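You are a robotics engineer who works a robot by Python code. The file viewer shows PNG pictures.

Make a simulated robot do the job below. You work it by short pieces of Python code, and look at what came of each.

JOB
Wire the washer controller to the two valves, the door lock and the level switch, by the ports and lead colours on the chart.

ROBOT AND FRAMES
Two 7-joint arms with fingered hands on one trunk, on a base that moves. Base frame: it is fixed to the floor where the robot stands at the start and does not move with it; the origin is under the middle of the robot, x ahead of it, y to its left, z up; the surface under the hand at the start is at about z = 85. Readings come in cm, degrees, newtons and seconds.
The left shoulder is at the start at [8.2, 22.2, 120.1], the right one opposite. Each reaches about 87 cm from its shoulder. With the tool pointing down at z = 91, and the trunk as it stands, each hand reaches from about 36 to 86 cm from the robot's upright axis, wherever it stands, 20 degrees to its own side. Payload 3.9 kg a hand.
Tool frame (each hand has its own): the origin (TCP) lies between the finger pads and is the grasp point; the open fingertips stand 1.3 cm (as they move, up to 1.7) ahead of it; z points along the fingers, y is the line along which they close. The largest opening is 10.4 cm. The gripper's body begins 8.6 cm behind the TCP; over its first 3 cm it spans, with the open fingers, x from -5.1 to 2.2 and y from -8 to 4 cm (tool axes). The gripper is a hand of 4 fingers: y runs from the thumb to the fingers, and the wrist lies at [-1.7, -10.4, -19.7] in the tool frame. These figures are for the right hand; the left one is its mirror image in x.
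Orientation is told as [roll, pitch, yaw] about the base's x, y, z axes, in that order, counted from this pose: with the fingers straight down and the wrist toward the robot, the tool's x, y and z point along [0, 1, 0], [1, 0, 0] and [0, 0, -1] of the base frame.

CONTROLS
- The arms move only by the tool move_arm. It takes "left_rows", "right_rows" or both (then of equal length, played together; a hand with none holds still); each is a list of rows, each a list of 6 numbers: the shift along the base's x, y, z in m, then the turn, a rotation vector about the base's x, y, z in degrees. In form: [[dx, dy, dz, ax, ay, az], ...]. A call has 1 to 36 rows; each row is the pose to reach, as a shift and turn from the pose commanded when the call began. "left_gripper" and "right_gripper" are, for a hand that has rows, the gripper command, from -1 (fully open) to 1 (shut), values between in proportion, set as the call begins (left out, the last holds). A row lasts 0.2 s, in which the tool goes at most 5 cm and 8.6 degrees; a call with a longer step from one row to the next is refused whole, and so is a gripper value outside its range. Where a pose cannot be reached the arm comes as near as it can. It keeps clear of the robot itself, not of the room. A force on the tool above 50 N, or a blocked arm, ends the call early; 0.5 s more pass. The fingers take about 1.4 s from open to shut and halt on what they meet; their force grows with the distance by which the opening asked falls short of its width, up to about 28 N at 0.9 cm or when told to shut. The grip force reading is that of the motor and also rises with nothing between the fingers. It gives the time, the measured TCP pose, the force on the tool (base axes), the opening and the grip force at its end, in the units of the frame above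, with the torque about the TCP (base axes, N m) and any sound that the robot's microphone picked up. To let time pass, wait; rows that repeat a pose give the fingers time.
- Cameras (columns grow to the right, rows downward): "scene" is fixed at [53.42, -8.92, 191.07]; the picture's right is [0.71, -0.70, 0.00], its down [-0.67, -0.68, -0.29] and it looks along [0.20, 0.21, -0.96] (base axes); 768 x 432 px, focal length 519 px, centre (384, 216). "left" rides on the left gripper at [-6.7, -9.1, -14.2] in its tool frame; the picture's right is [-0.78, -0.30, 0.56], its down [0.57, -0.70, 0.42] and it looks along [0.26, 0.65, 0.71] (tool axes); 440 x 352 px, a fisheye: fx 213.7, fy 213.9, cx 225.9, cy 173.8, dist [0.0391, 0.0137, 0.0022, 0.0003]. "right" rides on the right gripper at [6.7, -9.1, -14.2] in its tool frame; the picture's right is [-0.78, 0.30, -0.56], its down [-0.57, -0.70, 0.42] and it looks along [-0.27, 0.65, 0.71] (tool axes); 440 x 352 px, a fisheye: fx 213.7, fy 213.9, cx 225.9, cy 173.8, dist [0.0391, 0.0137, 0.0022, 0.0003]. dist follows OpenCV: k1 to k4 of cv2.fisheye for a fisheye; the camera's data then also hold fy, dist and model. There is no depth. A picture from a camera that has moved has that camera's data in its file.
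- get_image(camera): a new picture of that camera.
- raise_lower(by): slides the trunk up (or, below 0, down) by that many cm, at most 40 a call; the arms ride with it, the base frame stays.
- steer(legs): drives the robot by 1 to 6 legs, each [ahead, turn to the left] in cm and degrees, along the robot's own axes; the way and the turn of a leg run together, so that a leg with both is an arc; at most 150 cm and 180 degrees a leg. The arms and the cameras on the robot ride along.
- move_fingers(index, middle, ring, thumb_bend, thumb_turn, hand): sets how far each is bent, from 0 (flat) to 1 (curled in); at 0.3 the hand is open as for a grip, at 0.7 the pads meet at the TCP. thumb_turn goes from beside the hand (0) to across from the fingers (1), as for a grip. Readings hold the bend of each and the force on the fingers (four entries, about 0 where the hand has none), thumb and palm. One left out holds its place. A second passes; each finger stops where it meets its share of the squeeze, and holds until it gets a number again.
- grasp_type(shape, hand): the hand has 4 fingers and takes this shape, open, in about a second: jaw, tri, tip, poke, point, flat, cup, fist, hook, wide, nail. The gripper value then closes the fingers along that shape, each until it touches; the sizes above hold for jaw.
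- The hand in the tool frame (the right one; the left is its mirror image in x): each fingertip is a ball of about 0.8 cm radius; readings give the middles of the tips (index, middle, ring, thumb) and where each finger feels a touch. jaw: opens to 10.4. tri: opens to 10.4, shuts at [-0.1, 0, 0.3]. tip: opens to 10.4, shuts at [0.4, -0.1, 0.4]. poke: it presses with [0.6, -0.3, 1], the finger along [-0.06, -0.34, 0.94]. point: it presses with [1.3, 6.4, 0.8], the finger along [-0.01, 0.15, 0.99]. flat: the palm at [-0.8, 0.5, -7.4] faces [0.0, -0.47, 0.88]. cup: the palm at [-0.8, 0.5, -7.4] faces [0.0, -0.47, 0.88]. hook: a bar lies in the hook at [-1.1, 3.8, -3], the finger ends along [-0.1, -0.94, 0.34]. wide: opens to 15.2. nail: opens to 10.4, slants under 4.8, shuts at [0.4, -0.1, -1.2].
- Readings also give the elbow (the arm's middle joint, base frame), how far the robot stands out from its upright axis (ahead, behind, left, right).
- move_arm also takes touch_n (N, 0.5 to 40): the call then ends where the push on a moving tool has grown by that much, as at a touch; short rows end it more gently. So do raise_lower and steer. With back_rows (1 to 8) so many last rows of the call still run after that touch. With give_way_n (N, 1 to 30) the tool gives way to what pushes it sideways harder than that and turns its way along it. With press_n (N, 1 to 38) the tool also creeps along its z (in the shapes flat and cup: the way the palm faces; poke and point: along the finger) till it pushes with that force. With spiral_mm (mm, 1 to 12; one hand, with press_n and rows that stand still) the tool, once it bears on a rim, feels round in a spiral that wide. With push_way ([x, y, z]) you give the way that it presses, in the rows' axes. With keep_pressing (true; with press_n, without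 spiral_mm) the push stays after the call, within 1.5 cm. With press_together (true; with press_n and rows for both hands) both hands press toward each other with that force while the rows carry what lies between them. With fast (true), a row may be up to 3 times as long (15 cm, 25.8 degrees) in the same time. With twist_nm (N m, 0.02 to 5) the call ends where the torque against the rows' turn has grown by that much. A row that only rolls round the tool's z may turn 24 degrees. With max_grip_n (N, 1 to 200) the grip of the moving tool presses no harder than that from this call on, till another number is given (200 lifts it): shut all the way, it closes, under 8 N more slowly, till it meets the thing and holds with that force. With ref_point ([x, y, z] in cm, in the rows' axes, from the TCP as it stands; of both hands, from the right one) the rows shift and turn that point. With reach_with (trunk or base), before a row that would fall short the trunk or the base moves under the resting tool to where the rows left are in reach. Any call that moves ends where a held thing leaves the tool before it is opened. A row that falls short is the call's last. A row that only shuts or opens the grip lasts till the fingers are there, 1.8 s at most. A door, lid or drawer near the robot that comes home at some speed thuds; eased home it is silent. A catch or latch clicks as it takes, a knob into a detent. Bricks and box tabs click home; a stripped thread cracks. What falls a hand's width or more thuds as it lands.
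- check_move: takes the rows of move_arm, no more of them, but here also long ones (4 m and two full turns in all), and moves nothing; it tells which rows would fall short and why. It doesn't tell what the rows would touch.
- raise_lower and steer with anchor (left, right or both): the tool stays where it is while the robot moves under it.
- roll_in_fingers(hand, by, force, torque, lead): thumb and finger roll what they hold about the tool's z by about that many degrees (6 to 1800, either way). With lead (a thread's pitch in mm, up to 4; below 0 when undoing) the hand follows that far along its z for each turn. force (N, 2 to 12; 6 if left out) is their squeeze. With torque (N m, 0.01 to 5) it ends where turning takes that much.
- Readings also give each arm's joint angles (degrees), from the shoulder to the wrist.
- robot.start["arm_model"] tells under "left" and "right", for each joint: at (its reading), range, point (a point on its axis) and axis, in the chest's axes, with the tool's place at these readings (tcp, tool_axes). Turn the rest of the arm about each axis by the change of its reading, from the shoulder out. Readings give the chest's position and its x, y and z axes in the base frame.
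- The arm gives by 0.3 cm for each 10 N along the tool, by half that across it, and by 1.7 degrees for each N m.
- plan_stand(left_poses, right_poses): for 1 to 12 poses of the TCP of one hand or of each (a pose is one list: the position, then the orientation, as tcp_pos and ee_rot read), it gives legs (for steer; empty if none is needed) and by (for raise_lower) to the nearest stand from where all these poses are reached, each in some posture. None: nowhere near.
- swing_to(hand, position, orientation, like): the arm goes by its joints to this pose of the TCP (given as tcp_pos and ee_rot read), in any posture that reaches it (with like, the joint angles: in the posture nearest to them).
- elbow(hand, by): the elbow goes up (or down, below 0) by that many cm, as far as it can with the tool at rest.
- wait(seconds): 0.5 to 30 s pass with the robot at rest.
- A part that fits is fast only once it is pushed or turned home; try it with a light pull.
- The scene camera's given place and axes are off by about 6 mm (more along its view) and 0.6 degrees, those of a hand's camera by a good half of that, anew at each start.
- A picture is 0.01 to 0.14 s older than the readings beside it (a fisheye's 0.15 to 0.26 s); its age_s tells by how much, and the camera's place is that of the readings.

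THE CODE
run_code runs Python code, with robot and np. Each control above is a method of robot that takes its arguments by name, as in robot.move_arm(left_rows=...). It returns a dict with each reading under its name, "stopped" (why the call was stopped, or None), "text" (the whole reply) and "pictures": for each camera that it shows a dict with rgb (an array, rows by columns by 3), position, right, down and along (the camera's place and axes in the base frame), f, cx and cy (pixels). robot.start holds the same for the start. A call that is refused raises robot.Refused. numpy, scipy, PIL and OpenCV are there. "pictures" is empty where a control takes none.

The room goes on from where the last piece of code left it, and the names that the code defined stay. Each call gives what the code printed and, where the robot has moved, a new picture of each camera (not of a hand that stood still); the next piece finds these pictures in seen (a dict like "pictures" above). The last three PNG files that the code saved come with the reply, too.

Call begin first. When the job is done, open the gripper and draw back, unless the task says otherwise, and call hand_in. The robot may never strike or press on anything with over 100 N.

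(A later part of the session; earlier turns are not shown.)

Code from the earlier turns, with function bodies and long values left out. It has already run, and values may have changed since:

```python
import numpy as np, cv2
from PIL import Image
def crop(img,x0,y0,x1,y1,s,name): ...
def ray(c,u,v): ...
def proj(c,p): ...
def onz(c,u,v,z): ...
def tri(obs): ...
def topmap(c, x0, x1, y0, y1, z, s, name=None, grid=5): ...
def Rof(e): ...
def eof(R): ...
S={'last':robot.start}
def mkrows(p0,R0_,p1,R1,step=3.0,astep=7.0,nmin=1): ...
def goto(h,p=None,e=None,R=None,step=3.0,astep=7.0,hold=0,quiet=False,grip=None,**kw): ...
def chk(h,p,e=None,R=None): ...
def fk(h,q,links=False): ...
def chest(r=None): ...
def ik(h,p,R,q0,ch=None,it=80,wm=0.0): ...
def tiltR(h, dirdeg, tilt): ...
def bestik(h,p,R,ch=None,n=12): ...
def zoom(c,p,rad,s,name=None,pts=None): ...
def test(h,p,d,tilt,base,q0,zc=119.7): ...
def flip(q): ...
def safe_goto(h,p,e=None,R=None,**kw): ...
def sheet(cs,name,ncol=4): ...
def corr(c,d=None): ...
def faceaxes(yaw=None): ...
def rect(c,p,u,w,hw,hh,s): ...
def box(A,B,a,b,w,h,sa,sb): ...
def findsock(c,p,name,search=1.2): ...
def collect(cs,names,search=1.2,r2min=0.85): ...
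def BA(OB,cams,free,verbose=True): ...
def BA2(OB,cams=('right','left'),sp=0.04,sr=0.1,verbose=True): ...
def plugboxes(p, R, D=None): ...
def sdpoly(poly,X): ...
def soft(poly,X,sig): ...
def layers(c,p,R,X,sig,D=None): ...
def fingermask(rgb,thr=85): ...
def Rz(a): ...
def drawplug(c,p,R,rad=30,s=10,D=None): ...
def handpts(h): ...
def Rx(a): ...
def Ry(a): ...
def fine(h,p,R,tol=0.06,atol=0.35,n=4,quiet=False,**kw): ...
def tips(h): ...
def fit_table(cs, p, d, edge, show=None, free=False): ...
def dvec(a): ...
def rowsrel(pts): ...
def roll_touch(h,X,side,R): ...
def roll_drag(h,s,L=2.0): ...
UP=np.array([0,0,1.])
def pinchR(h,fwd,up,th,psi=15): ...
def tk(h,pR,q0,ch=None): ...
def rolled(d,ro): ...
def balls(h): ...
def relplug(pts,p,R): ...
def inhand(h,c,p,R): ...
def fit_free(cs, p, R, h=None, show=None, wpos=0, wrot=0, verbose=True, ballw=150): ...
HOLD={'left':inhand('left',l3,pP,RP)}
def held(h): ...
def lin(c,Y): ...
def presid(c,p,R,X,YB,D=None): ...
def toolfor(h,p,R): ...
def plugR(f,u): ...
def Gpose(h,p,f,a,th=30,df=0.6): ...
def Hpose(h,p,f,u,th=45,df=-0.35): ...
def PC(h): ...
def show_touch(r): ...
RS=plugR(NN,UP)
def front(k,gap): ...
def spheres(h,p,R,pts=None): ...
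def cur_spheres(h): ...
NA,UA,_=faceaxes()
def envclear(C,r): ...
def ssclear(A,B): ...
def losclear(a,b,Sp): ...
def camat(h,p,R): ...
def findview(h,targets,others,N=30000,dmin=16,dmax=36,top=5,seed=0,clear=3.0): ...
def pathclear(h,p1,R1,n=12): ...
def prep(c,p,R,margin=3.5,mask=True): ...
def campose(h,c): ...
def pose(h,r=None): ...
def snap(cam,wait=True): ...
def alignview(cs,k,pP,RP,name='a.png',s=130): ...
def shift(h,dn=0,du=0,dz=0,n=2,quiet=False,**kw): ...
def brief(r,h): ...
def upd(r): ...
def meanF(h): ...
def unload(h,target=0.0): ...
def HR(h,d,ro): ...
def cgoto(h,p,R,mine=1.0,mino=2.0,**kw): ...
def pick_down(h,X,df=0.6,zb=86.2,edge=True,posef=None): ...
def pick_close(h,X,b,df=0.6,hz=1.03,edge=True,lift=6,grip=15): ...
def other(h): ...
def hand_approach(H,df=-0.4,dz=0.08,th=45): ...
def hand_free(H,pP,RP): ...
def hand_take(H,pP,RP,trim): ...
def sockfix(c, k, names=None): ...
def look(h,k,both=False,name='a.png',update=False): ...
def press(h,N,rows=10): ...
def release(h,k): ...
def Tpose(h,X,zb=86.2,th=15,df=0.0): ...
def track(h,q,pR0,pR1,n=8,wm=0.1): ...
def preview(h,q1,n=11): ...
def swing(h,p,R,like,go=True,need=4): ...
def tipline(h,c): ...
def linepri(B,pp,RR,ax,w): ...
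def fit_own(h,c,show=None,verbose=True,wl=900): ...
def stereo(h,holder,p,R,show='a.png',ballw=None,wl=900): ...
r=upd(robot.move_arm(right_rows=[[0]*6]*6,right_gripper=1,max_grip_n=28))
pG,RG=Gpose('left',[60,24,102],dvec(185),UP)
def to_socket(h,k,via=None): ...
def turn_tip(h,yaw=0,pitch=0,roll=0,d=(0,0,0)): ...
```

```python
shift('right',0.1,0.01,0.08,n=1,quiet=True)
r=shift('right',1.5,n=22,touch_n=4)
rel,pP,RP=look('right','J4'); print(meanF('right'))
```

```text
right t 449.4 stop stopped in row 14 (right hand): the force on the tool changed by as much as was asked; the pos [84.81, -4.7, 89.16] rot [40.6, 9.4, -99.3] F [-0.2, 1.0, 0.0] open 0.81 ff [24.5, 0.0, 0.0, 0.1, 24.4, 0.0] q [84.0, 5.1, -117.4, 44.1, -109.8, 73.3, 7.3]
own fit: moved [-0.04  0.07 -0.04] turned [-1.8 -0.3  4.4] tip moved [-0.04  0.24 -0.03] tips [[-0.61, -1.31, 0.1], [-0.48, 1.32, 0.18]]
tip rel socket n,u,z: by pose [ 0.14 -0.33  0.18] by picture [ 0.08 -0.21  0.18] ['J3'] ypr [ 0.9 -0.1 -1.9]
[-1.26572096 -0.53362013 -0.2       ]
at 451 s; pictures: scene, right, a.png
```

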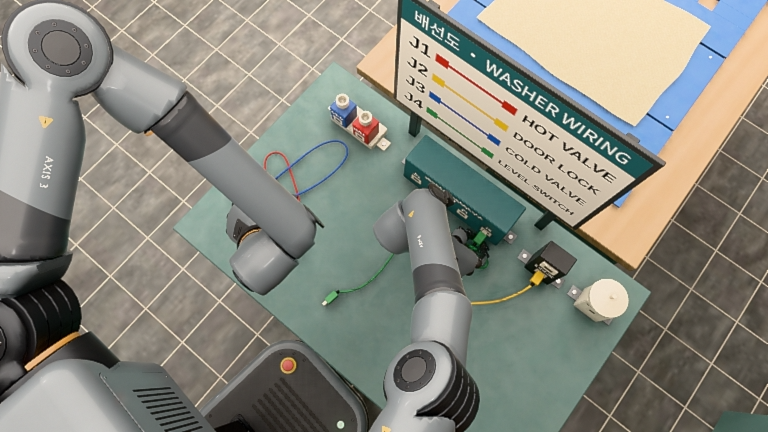

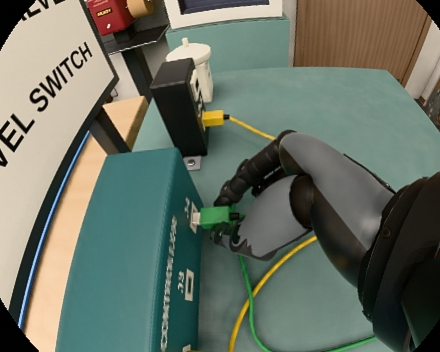

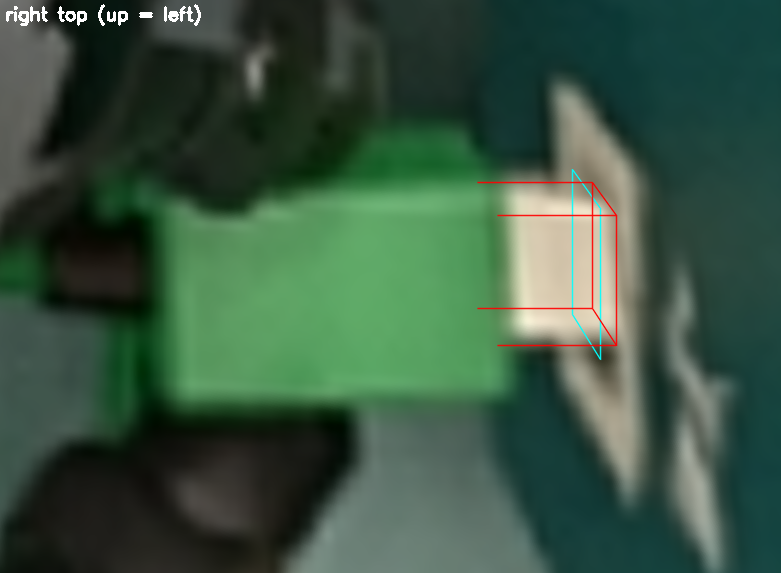

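```python
press('right',8)
rel,pP,RP=look('right','J4'); print(meanF('right'))
```

```text
right t 453.1 stop  pos [85.04, -4.64, 89.1] rot [40.5, 9.2, -99.5] F [-7.5, -2.9, 0.2] open 0.85 ff [29.1, 0.0, 0.1, 0.0, 27.4, 0.0] q [83.5, 4.4, -117.2, 42.1, -109.6, 73.2, 6.0]
own fit: moved [-0.27  0.02 -0.07] turned [-2.1 12.2  0.9] tip moved [-0.32  0.04 -0.53] tips [[-0.32, -1.3, 0.05], [-0.55, 1.09, 0.05]]
tip rel socket n,u,z: by pose [ 0.44 -0.02 -0.35] by picture [ 0.22  0.14 -0.37] ['J3'] ypr [-3.1 12.5 -2.1]
[-8.31424709  1.73778458 -0.02      ]
at 454 s; pictures: scene, right, a.png
```

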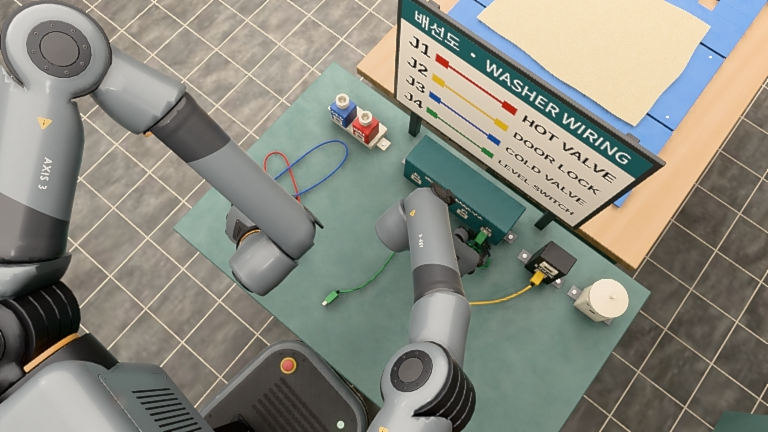

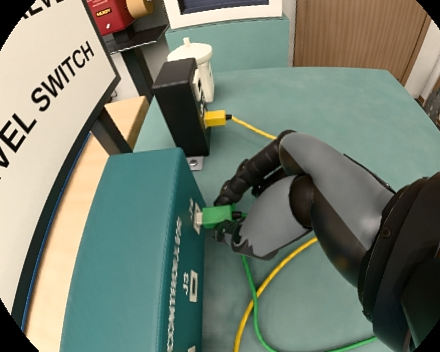

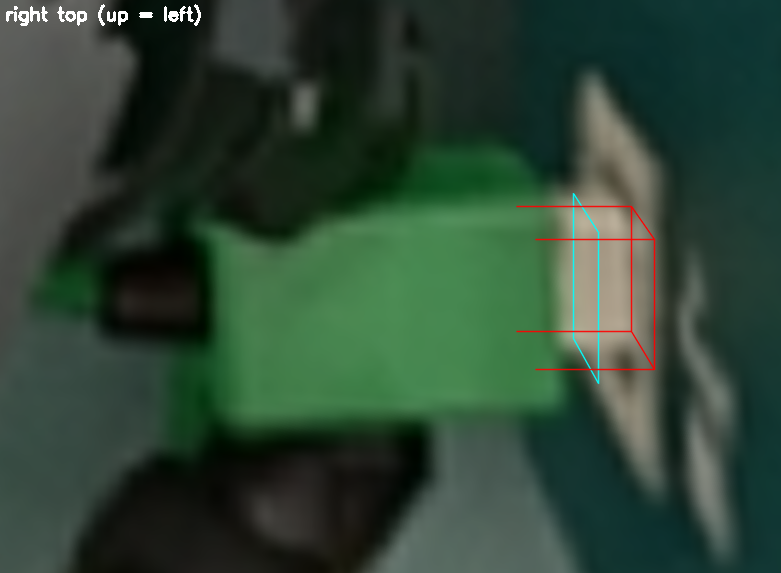

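```python
sn=press('right',16,12)
rel,pP,RP=look('right','J4'); print(meanF('right'),sn)
```

```text
right t 457.0 stop  pos [85.33, -4.43, 89.18] rot [40.2, 9.2, -99.6] F [-15.6, -2.7, 0.7] open 0.81 ff [29.5, 0.1, 0.0, 0.0, 27.8, 0.0] q [82.9, 3.7, -116.9, 39.9, -109.4, 73.0, 4.6]
own fit: moved [-0.26 -0.03 -0.05] turned [0.9 1.9 3.4] tip moved [-0.27  0.1  -0.12] tips [[-0.35, -1.31, -0.0], [-0.49, 1.16, 0.07]]
tip rel socket n,u,z: by pose [ 0.67 -0.13 -0.04] by picture [ 0.55  0.02 -0.05] ['J3'] ypr [-0.5  2.3  1. ]
[-15.69187424   1.53280231  -0.05      ] False
at 458 s; pictures: scene, a.png
```

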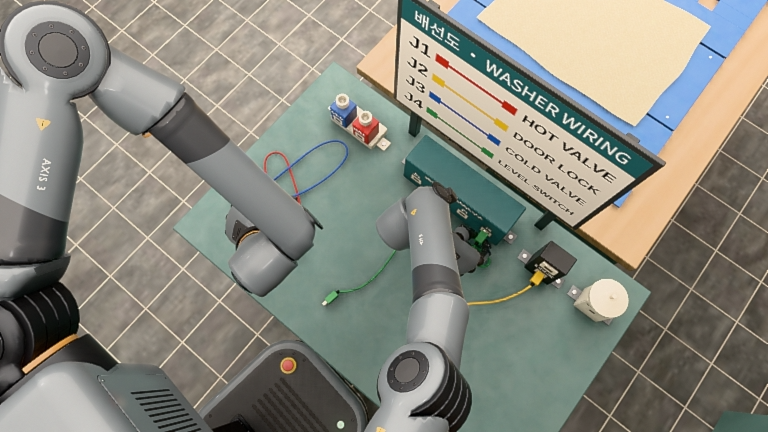

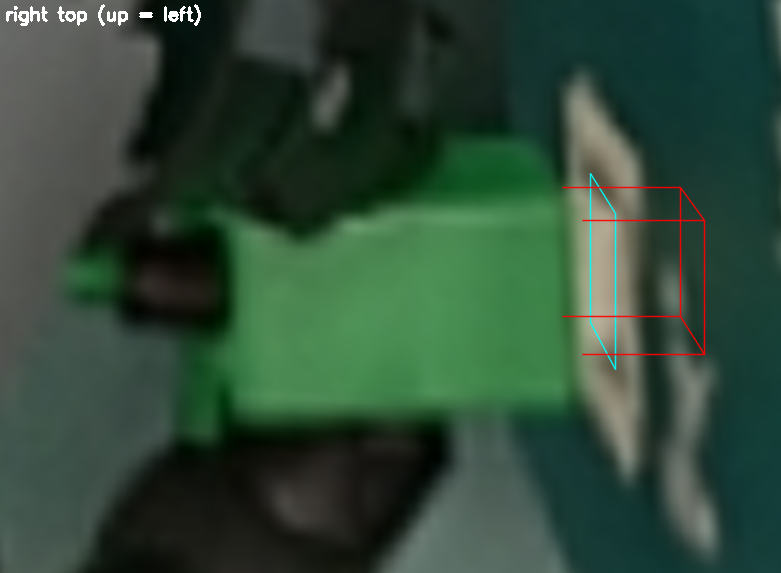

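```python
sn=press('right',22,10)
rel,pP,RP=look('right','J4'); print(meanF('right'),sn)
```

```text
!! 460.6 heard: snap
right t 460.6 stop  pos [86.36, -4.44, 89.27] rot [40.2, 9.3, -100.2] F [-18.4, -5.3, 1.2] open 0.78 ff [27.1, 0.0, 0.1, 0.0, 25.5, 0.1] q [81.7, 1.8, -116.3, 34.5, -109.1, 72.5, 1.5]
   >> heard: snap
own fit: moved [-0.77  0.03 -0.18] turned [  1.  -21.5  18. ] tip moved [-1.02  0.68  0.61] tips [[-0.14, -1.42, 0.29], [-0.36, 1.2, 0.16]]
tip rel socket n,u,z: by pose [ 0.95 -0.59  0.78] by picture [ 0.89 -0.54  0.78] ['J3'] ypr [ 14.3 -20.9  -2.2]
[-18.9126908    2.69965304   0.31      ] True
at 462 s; pictures: scene, right, a.png
```

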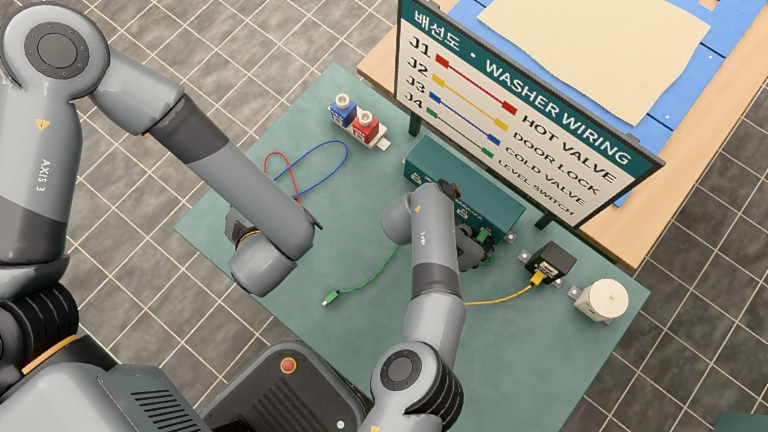

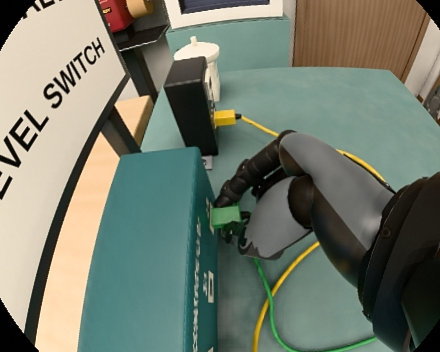

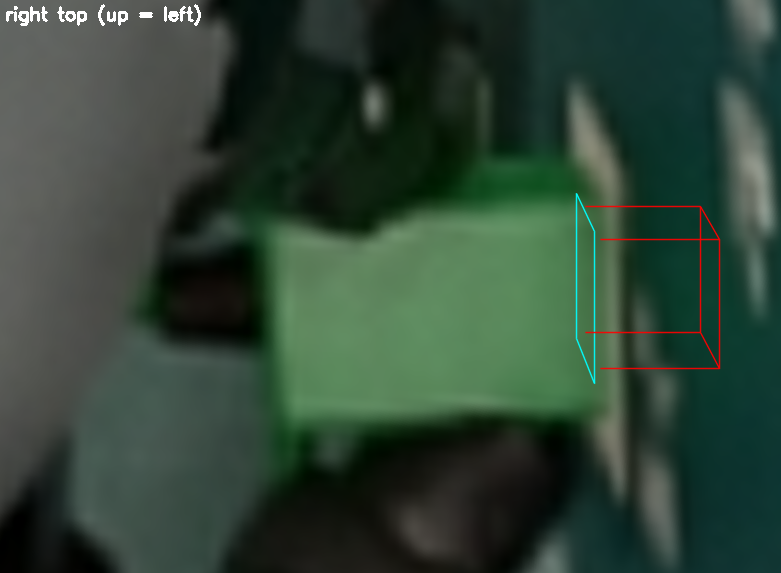

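```python
unload('right',2.0)
c=release('right','J4')
```

```text
F n,u,z [-18.4   2.8   0.5] n 85.11
  F n,u,z [-13.2   2.9  -0.1] n 85.09
  F n,u,z [-9.2  3.2 -0.4] n 85.05
  F n,u,z [-3.7  1.6  1.2] n 85.09
  F n,u,z [1.2 2.5 1.9] n 85.07
  F n,u,z [ 1.3  2.6 -0.5] n 85.06
 F [-6.2  4.1  1.5]
 F [-1.5  3.7  1.4]
 open 2.91 [0.0, 0.0, 0.0, 0.1, 4.1, 0.0] None
right t 477.1 stop  pos [85.34, -4.55, 91.7] rot [40.7, 9.3, -99.5] F [-0.6, 0.4, -0.7] open 2.92 ff [0.0, 0.1, 0.0, 0.0, 0.0, 0.0] q [87.0, 7.4, -116.4, 47.4, -108.8, 74.6, 6.8]
at 480 s; pictures: scene, right, a.png
```

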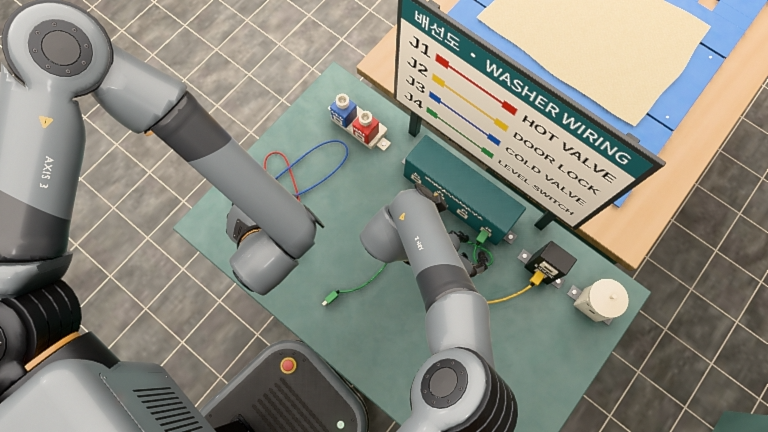

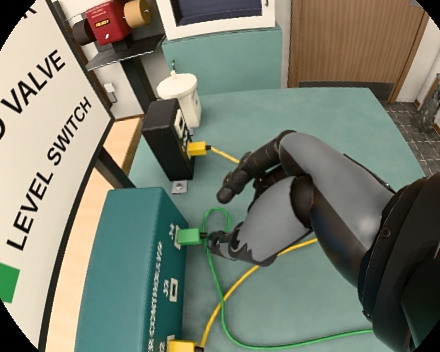

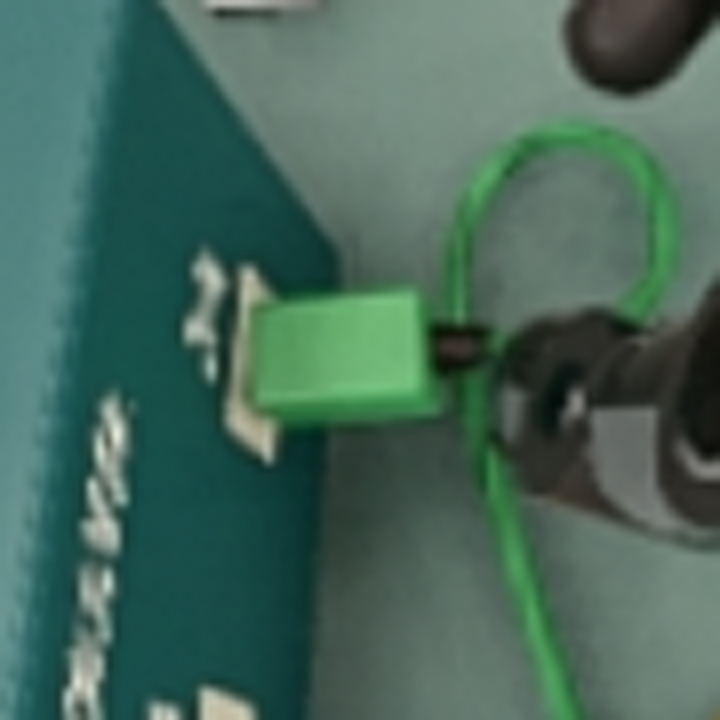

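```python
cgoto('right',[76,-20,104],pose('right')[1],quiet=True)
cgoto('right',[68,-28,107],HR('right',100,-40),quiet=True)
c=snap('right'); s_=snap('scene',False)
topmap(corr(c),45,95,-35,25,85.6,16,'b.png');
pG,RG=Gpose('left',[56,8,86.2],dvec(185),UP)
cgoto('left',pG+[0,0,7]+dvec(185)*3,RG)
l=snap('left'); topmap(corr(l),48,66,-1,17,86.4,40,'a.png',grid=2);
```

```text
path clear: room 5.6 other arm 9.6 q [ 109.   46. -124.  104. -112.   76.   20.] m 23 e 0.0
path clear: room 14.6 other arm 16.9 q [  92.   80. -123.   80.  -37.   71. -153.] m 19 e 0.0
path clear: room 7.0 other arm 23.6 q [  91.   19. -113.  109. -100.   90.   55.] m 25 e 0.0
left t 487.5 stop  pos [51.93, 7.57, 93.22] rot [-28.5, 9.7, 112.5] F [0.0, 0.0, -0.9] open 2.28 ff [0.0, 0.1, 0.1, 0.0, 0.1, 0.0] q [90.2, 19.0, -112.3, 109.0, -100.6, 90.1, 55.0]
at 488 s; pictures: scene, right, left, b.png, a.png
```

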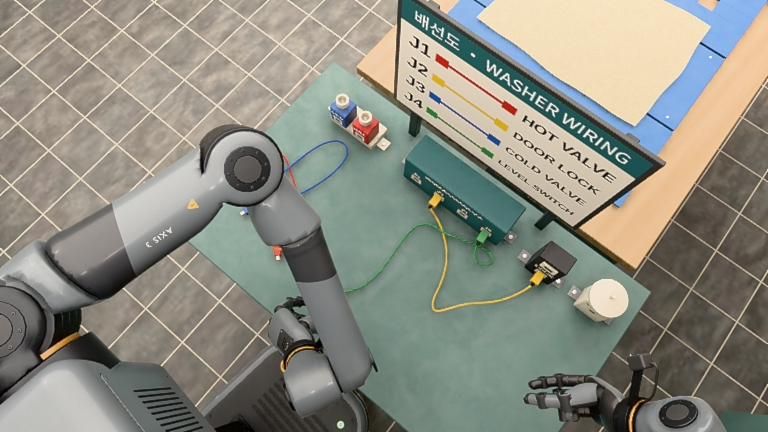

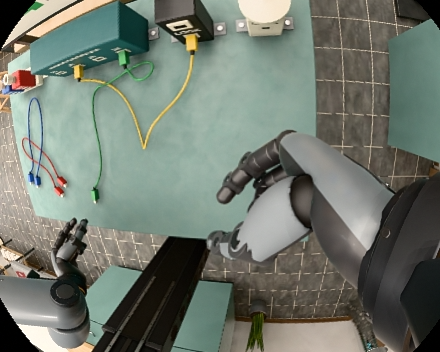

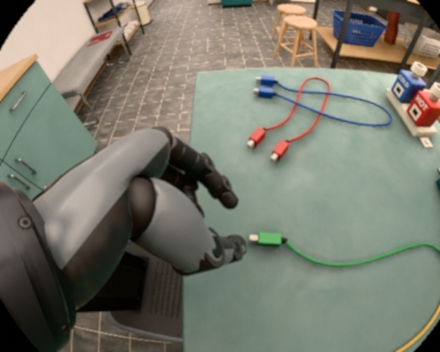

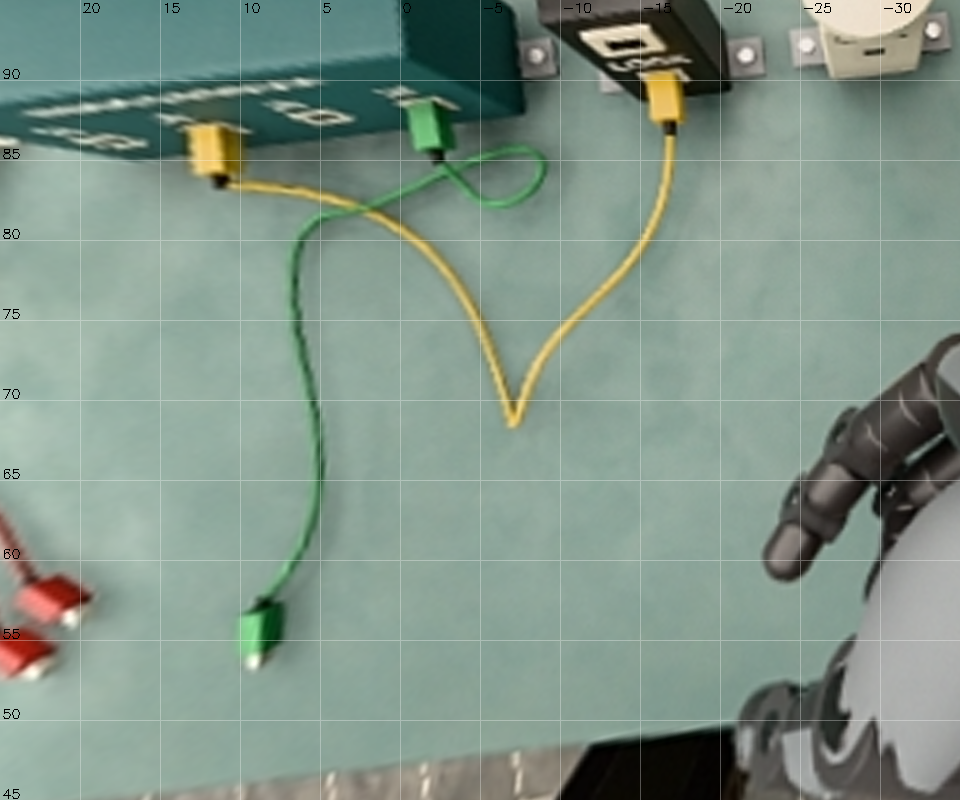

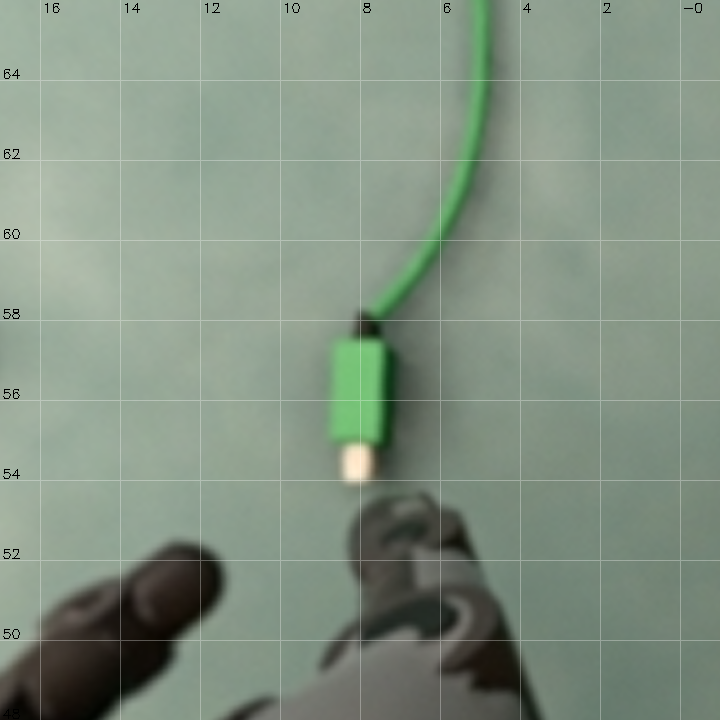

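```python
X=fit_table([corr(l)],[56.2,8.0],178,True,'b.png')
X,b=pick_down('left',X)
m=b.mean(0)
assert abs(m[0]-0.6)<0.45 and abs(m[1])<0.45 and abs(m[2]-1.03)<0.35
pick_close('left',X,b)
f,a,u=rolled(140,0); pt,Rt=toolfor('left',[62,-6,96.],plugR(f,u))
cgoto('left',pt,Rt,step=1.5,astep=5)
f,a,u=rolled(110,-30); pt,Rt=toolfor('left',[66,1,100.],plugR(f,u))
cgoto('left',pt,Rt,step=1.5,astep=5)
l=snap('left'); pP,RP=fit_own('left',l,'a.png')
```

```text
plug [ 56.17   7.99 177.65  85.94  -0.04  90.02] rms 5.8
plug [ 56.11   8.05 178.73  85.94  -0.03  89.96] rms 7.9
left t 492.1 stop  pos [54.99, 7.9, 86.38] rot [-28.6, 9.7, 106.3] F [0.2, 1.0, -0.3] open 2.28 ff [0.0, 0.1, 0.0, 0.0, 0.0, 0.1] q [84.8, 14.9, -118.7, 98.9, -109.0, 83.9, 47.9]
plug [ 56.25   8.11 177.77  85.94  -0.03  90.03] rms 6.9
balls (f,l,height) [[1.06, -1.92, 0.87], [0.53, 2.01, 1.23]] [0.0, 0.1, 0.0, 0.1, 0.0, 0.0]
closed 0.68 [13.7, 0.0, 0.0, 0.1, 13.8, 0.0] None
own fit: moved [ 0.12 -0.16 -0.47] turned [-1.4 -9.1  1.4] tip moved [ 0.09 -0.1  -0.12] tips [[0.74, 0.2, 1.3], [0.58, 0.32, -1.09]]
None [15.0, 0.1, 0.0, 0.0, 15.1, 0.0]
own fit: moved [ 0.03 -0.    0.01] turned [6.4 4.1 5.3] tip moved [ 0.02  0.21 -0.14] tips [[0.69, 0.32, 1.34], [0.43, 0.29, -1.03]]
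balls in plug [[0.69, 0.32, 1.34], [0.43, 0.29, -1.03]]
path clear: room 6.3 other arm 17.4 q [ 102.    8. -111.  100. -115.   86.   28.] m 29 e 0.0
left t 501.2 stop  pos [61.53, -5.3, 96.36] rot [-37.1, 8.2, 71.8] F [0.7, -0.5, -0.2] open 0.6 ff [14.5, 0.0, 0.0, 0.1, 14.5, 0.1] q [102.4, 7.6, -110.6, 100.2, -115.6, 85.6, 27.6]
path clear: room 10.5 other arm 18.0 q [ 114.    2. -131.  117. -141.   94.   33.] m 16 e 0.0
left t 503.9 stop  pos [65.52, 2.12, 100.44] rot [-48.7, -19.8, 43.5] F [0.3, -0.1, -0.5] open 0.6 ff [14.5, 0.1, 0.0, 0.1, 14.5, 0.0] q [112.9, 3.5, -129.6, 117.6, -142.2, 95.3, 31.6]
own fit: moved [-0.1   0.04  0.1 ] turned [-1.7  1.8 -7.4] tip moved [-0.12 -0.24  0.03] tips [[0.71, 0.34, 1.28], [0.52, 0.3, -1.01]]
at 505 s; pictures: scene, left, b.png, a.png
```

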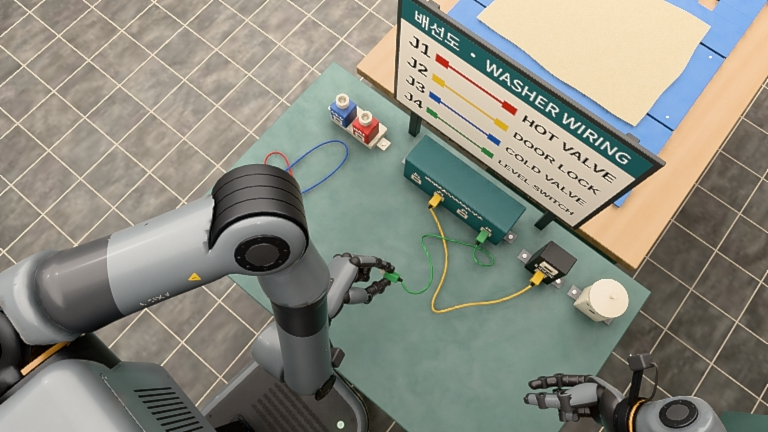

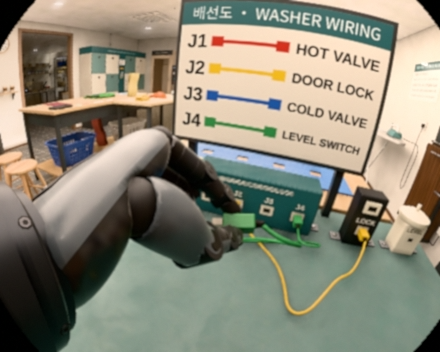

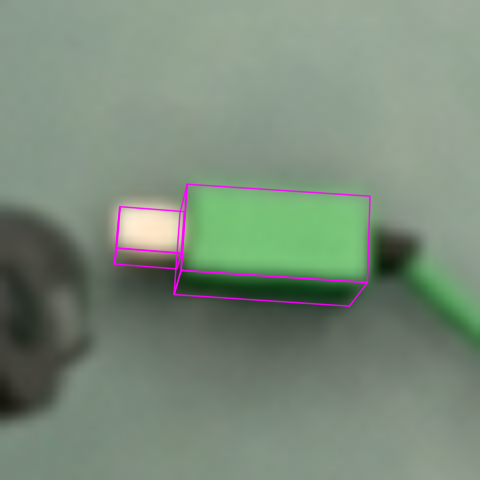

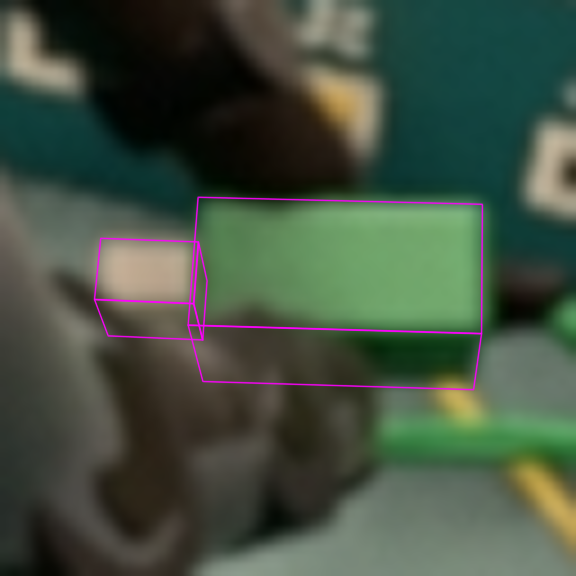

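```python
HOLD['left']=inhand('left',l,pP,RP)
def hand_approach(H,df=-0.45,dz=0.03,th=45):
    G=other(H); upd(robot.move_arm(**{H+'_rows':[[0]*6]*2,H+'_gripper':0.48}))
    pP,RP=held(G); pH,RH=Hpose(H,pP,RP[:,0],RP[:,2],th=th,df=df)
    cgoto(H,pH-RH[:,2]*7,RH,mino=0.5,quiet=True)
    pP,RP=stereo(H,G,*held(G),show='b.png')
    pH,RH=Hpose(H,pP+dz*RP[:,2],RP[:,0],RP[:,2],th=th,df=df)
    goto(H,pH-RH[:,2]*2.5,R=RH,step=1.5,quiet=True); snap(H)
    r=goto(H,pH-RH[:,2]*0.3,R=RH,step=0.4,touch_n=3); snap(H)
    if not r['stopped']: r=goto(H,pH,R=RH,step=0.2,touch_n=3,quiet=True)
    a=snap(H); b=snap(G,False)
    print('forces',S['last']['left_finger forces'],S['last']['right_finger forces'])
    bb=relplug(balls(H),pP,RP); print('receiver balls in plug',bb.tolist(),'mean',np.round(bb.mean(0),2))
    Image.fromarray(np.hstack([drawplug(corr(c),pP,RP,32,9) for c in (a,b)])).save('a.png')
    return pP,RP,bb
pP,RP,bb=hand_approach('right')
```

```text
path clear: room 9.2 other arm 5.2 q [  90.   40. -112.   64.  -41.   74. -128.] m 35 e 0.0
stereo moved [ 0.06 -0.03  0.04] [-1.7 -0.1 -0.8] p [ 65.98   1.06 100.28] ypr [107.6   7.9  56. ] tips [[0.71, 0.35, 1.26], [0.52, 0.38, -1.03]]
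right t 511.9 stop  pos [66.6, 0.05, 100.87] rot [4.1, 60.6, -25.1] F [-0.5, -0.3, 0.6] open 2.85 ff [0.1, 0.1, 0.0, 0.0, 0.0, 0.0] q [89.0, 41.1, -111.3, 75.6, -46.2, 63.6, -120.2]
forces [14.6, 0.0, 0.1, 0.0, 14.5, 0.1] [0.0, 0.1, 0.0, 0.1, 0.1, 0.0]
receiver balls in plug [[-0.66, -2.12, -0.1], [-0.55, 2.33, 0.25]] mean [-0.6   0.1   0.08]
at 514 s; pictures: scene, right, b.png, a.png
```

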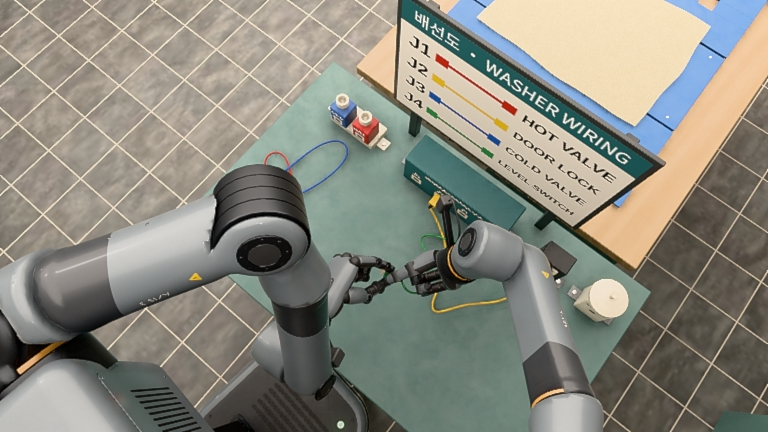

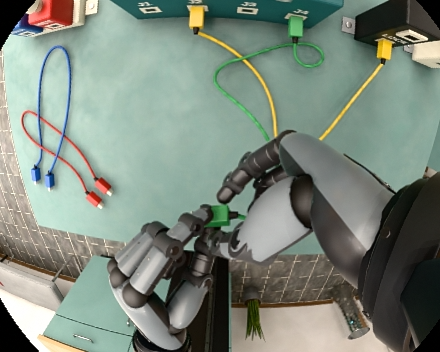

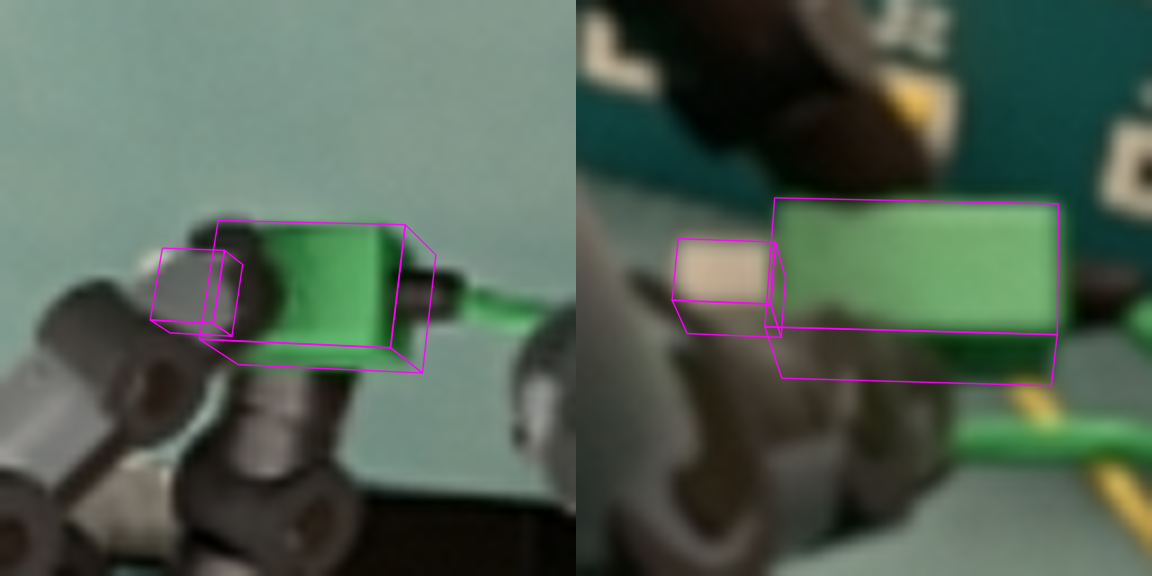

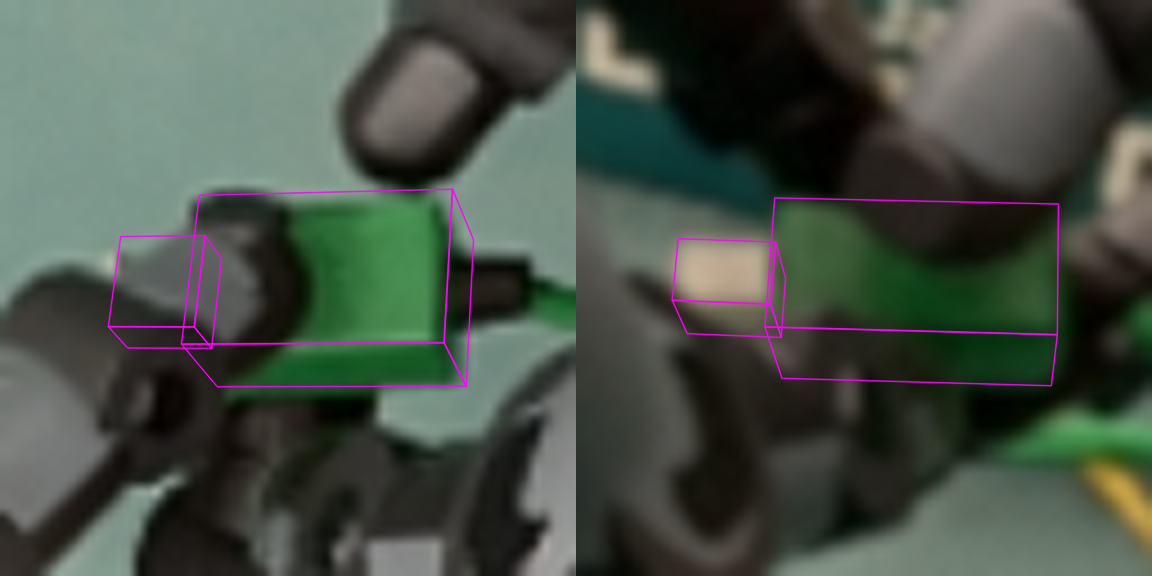

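```python
res=hand_take('right',pP,RP,[0.22,-0.02,-0.06])
```

```text
left_mean force: [-0.78, -0.24, 1.09]
   left_opening: 0.56
   left_grip_force: 14.8
   left_finger forces: [15.2, 0.0, 0.0, 0.0, 14.9, 0.0]
   left_fingertips: [[-0.71, 0.95, 0.35], [1.15, -0.19, -5.65], [2.98, -0.35, -6.42], [0.07, -1.32, 0.26]]
   left_touch: [[-0.57, 0.53, 0.4], -, -, [-0.24, -0.74, 0.31]]
   right_mean force: [0.84, 0.37, -0.03]
   right_opening: 1.15
   right_grip_force: 12.5
   right_finger forces: [12.7, 0.1, 0.0, 0.1, 10.2, 0.0]
   right_fingertips: [[0.85, 1.34, 0.43], [-1.06, -0.15, -5.68], [-3.03, -0.47, -6.33], [-0.16, -1.27, 0.27]]
   right_touch: [[0.6, 0.82, 0.41], -, -, [0.22, -0.74, 0.2]]
None [11.5, 0.0, 0.0, 0.1, 11.5, 0.0]
stereo moved [-0.    0.23  0.04] [ 1.2 -1.7  3.3] p [ 65.87   1.05 100.49] ypr [107.9   4.2  57.2] tips [[-0.43, -1.56, -0.16], [-0.51, 1.2, -0.05]]
[11.5, 0.1, 0.1, 0.0, 11.5, 0.0]
tips in plug [[-0.43, -1.56, -0.16], [-0.51, 1.2, -0.05]]
at 523 s; pictures: scene, right, left, a.png
```

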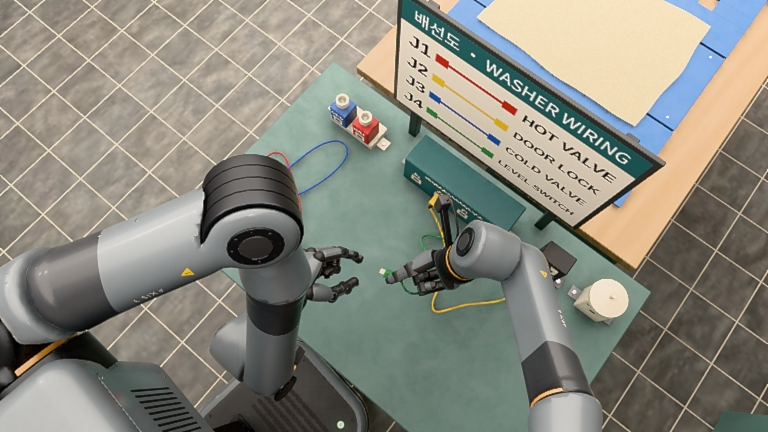

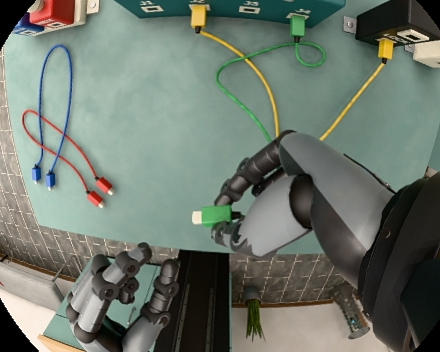

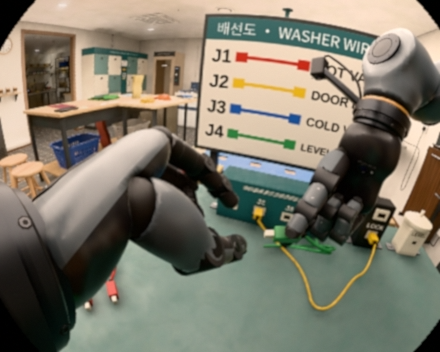

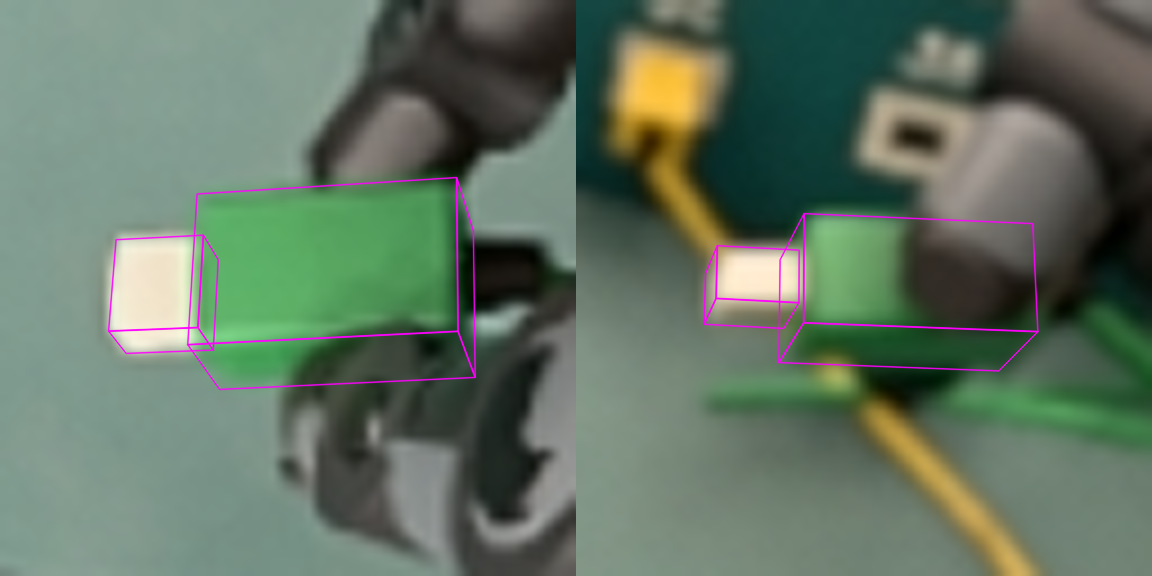

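```python
pG,RG=Gpose('left',[60,24,102],dvec(185),UP)
cgoto('left',pG,RG,mino=1.0,quiet=True)
h='right';k='level'
pt,Rt=toolfor(h,[68,-16,99],plugR(dvec(55),UP)); cgoto(h,pt,Rt,step=1.5,astep=4,quiet=True)
pt,Rt=toolfor(h,front(k,11)+[0,0,7],RS); cgoto(h,pt,Rt,step=1.5,astep=4,quiet=True)
pt,Rt=toolfor(h,front(k,4),RS); cgoto(h,pt,Rt,step=1.2,astep=4,quiet=True)
c=snap(h); pP,RP=fit_own(h,c,'b.png'); HOLD[h]=inhand(h,c,pP,RP)
pt,Rt=toolfor(h,front(k,1.8),RS); goto(h,pt,R=Rt,step=0.8)
rel,pP,RP=look(h,k)
```

```text
path clear: room 15.8 other arm 5.7 q [ 111.   56. -129.  128. -105.   78.   35.] m 16 e 0.0
path clear: room 12.5 other arm 18.1 q [  96.   67. -124.  132. -162.   60.    7.] m 2 e 0.0
path clear: room 9.5 other arm 22.5 q [  79.   64. -107.  102. -139.   74.   12.] m 25 e 0.0
path clear: room 2.5 other arm 26.3 q [  72.   49. -105.   76. -138.   66.    7.] m 26 e 0.0
own fit: moved [ 0.03  0.05 -0.03] turned [-1.   1.  -2.6] tip moved [ 0.02 -0.05 -0.07] tips [[-0.44, -1.44, -0.17], [-0.48, 1.13, -0.13]]
right t 536.4 stop  pos [85.84, -30.43, 88.89] rot [42.7, 11.2, -96.7] F [0.8, -0.1, -0.4] open 1.06 ff [11.6, 0.0, 0.0, 0.0, 11.5, 0.1] q [72.5, 47.6, -104.9, 72.2, -137.7, 61.7, 4.7]
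own fit: moved [ 0.01  0.   -0.01] turned [ 0.1 -0.7  0.1] tip moved [0.01 0.   0.02] tips [[-0.45, -1.44, -0.15], [-0.48, 1.13, -0.12]]
tip rel socket n,u,z: by pose [-1.78  0.01  0.19] by picture [-1.94  0.05  0.16] ['level'] ypr [-0.4 -0.7 -0.3]
at 537 s; pictures: scene, right, left, b.png, a.png
```

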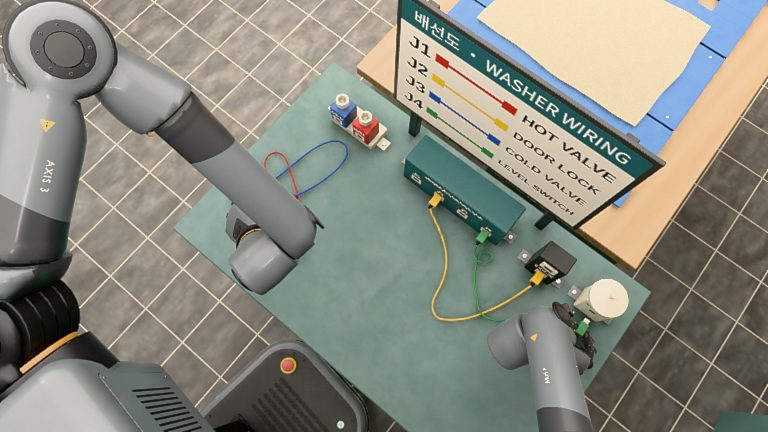

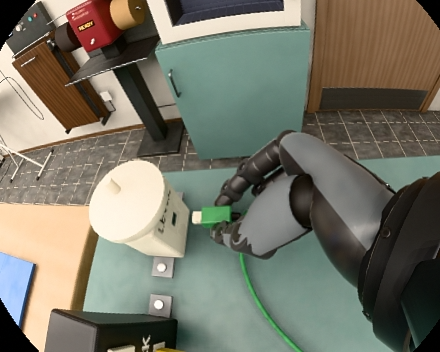

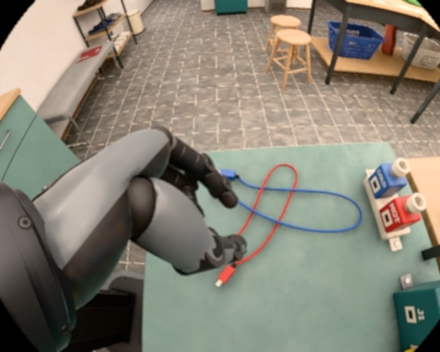

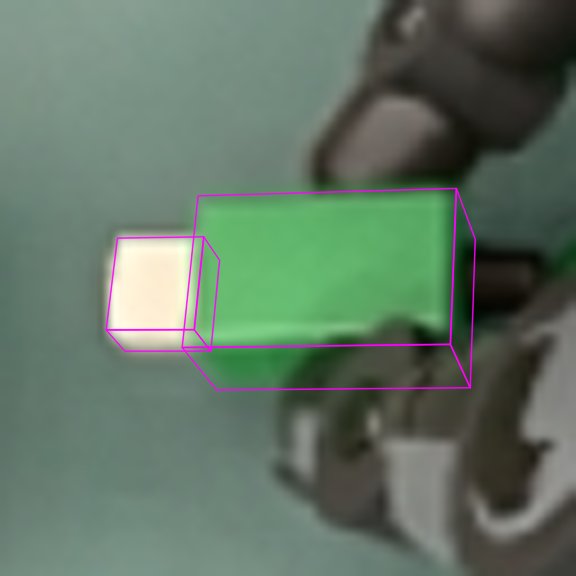

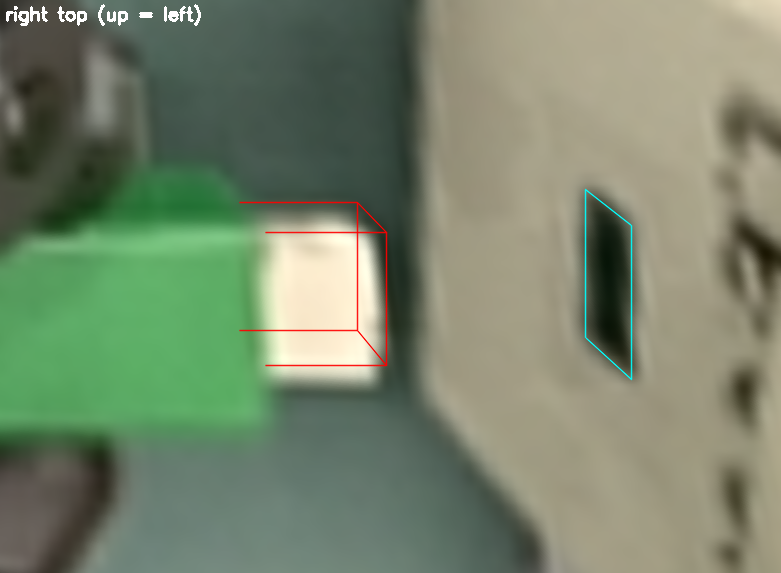

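```python
shift('right',1.2,-0.07,-0.1,n=3)
rel,pP,RP=look('right','level')
```

```text
right t 537.7 stop  pos [87.23, -30.15, 88.82] rot [42.7, 11.2, -96.7] F [0.2, -0.2, -1.1] open 1.06 ff [11.5, 0.1, 0.1, 0.0, 11.6, 0.1] q [72.1, 45.6, -104.1, 68.3, -136.8, 60.7, 2.7]
own fit: moved [ 0.01  0.01 -0.01] turned [ 0.7 -0.7 -0. ] tip moved [0.01 0.01 0.02] tips [[-0.44, -1.45, -0.13], [-0.49, 1.12, -0.13]]
tip rel socket n,u,z: by pose [-0.51 -0.17 -0.12] by picture [-0.67 -0.03 -0.1 ] ['level'] ypr [-0.4 -0.6  0.2]
at 538 s; pictures: scene, right, a.png
```

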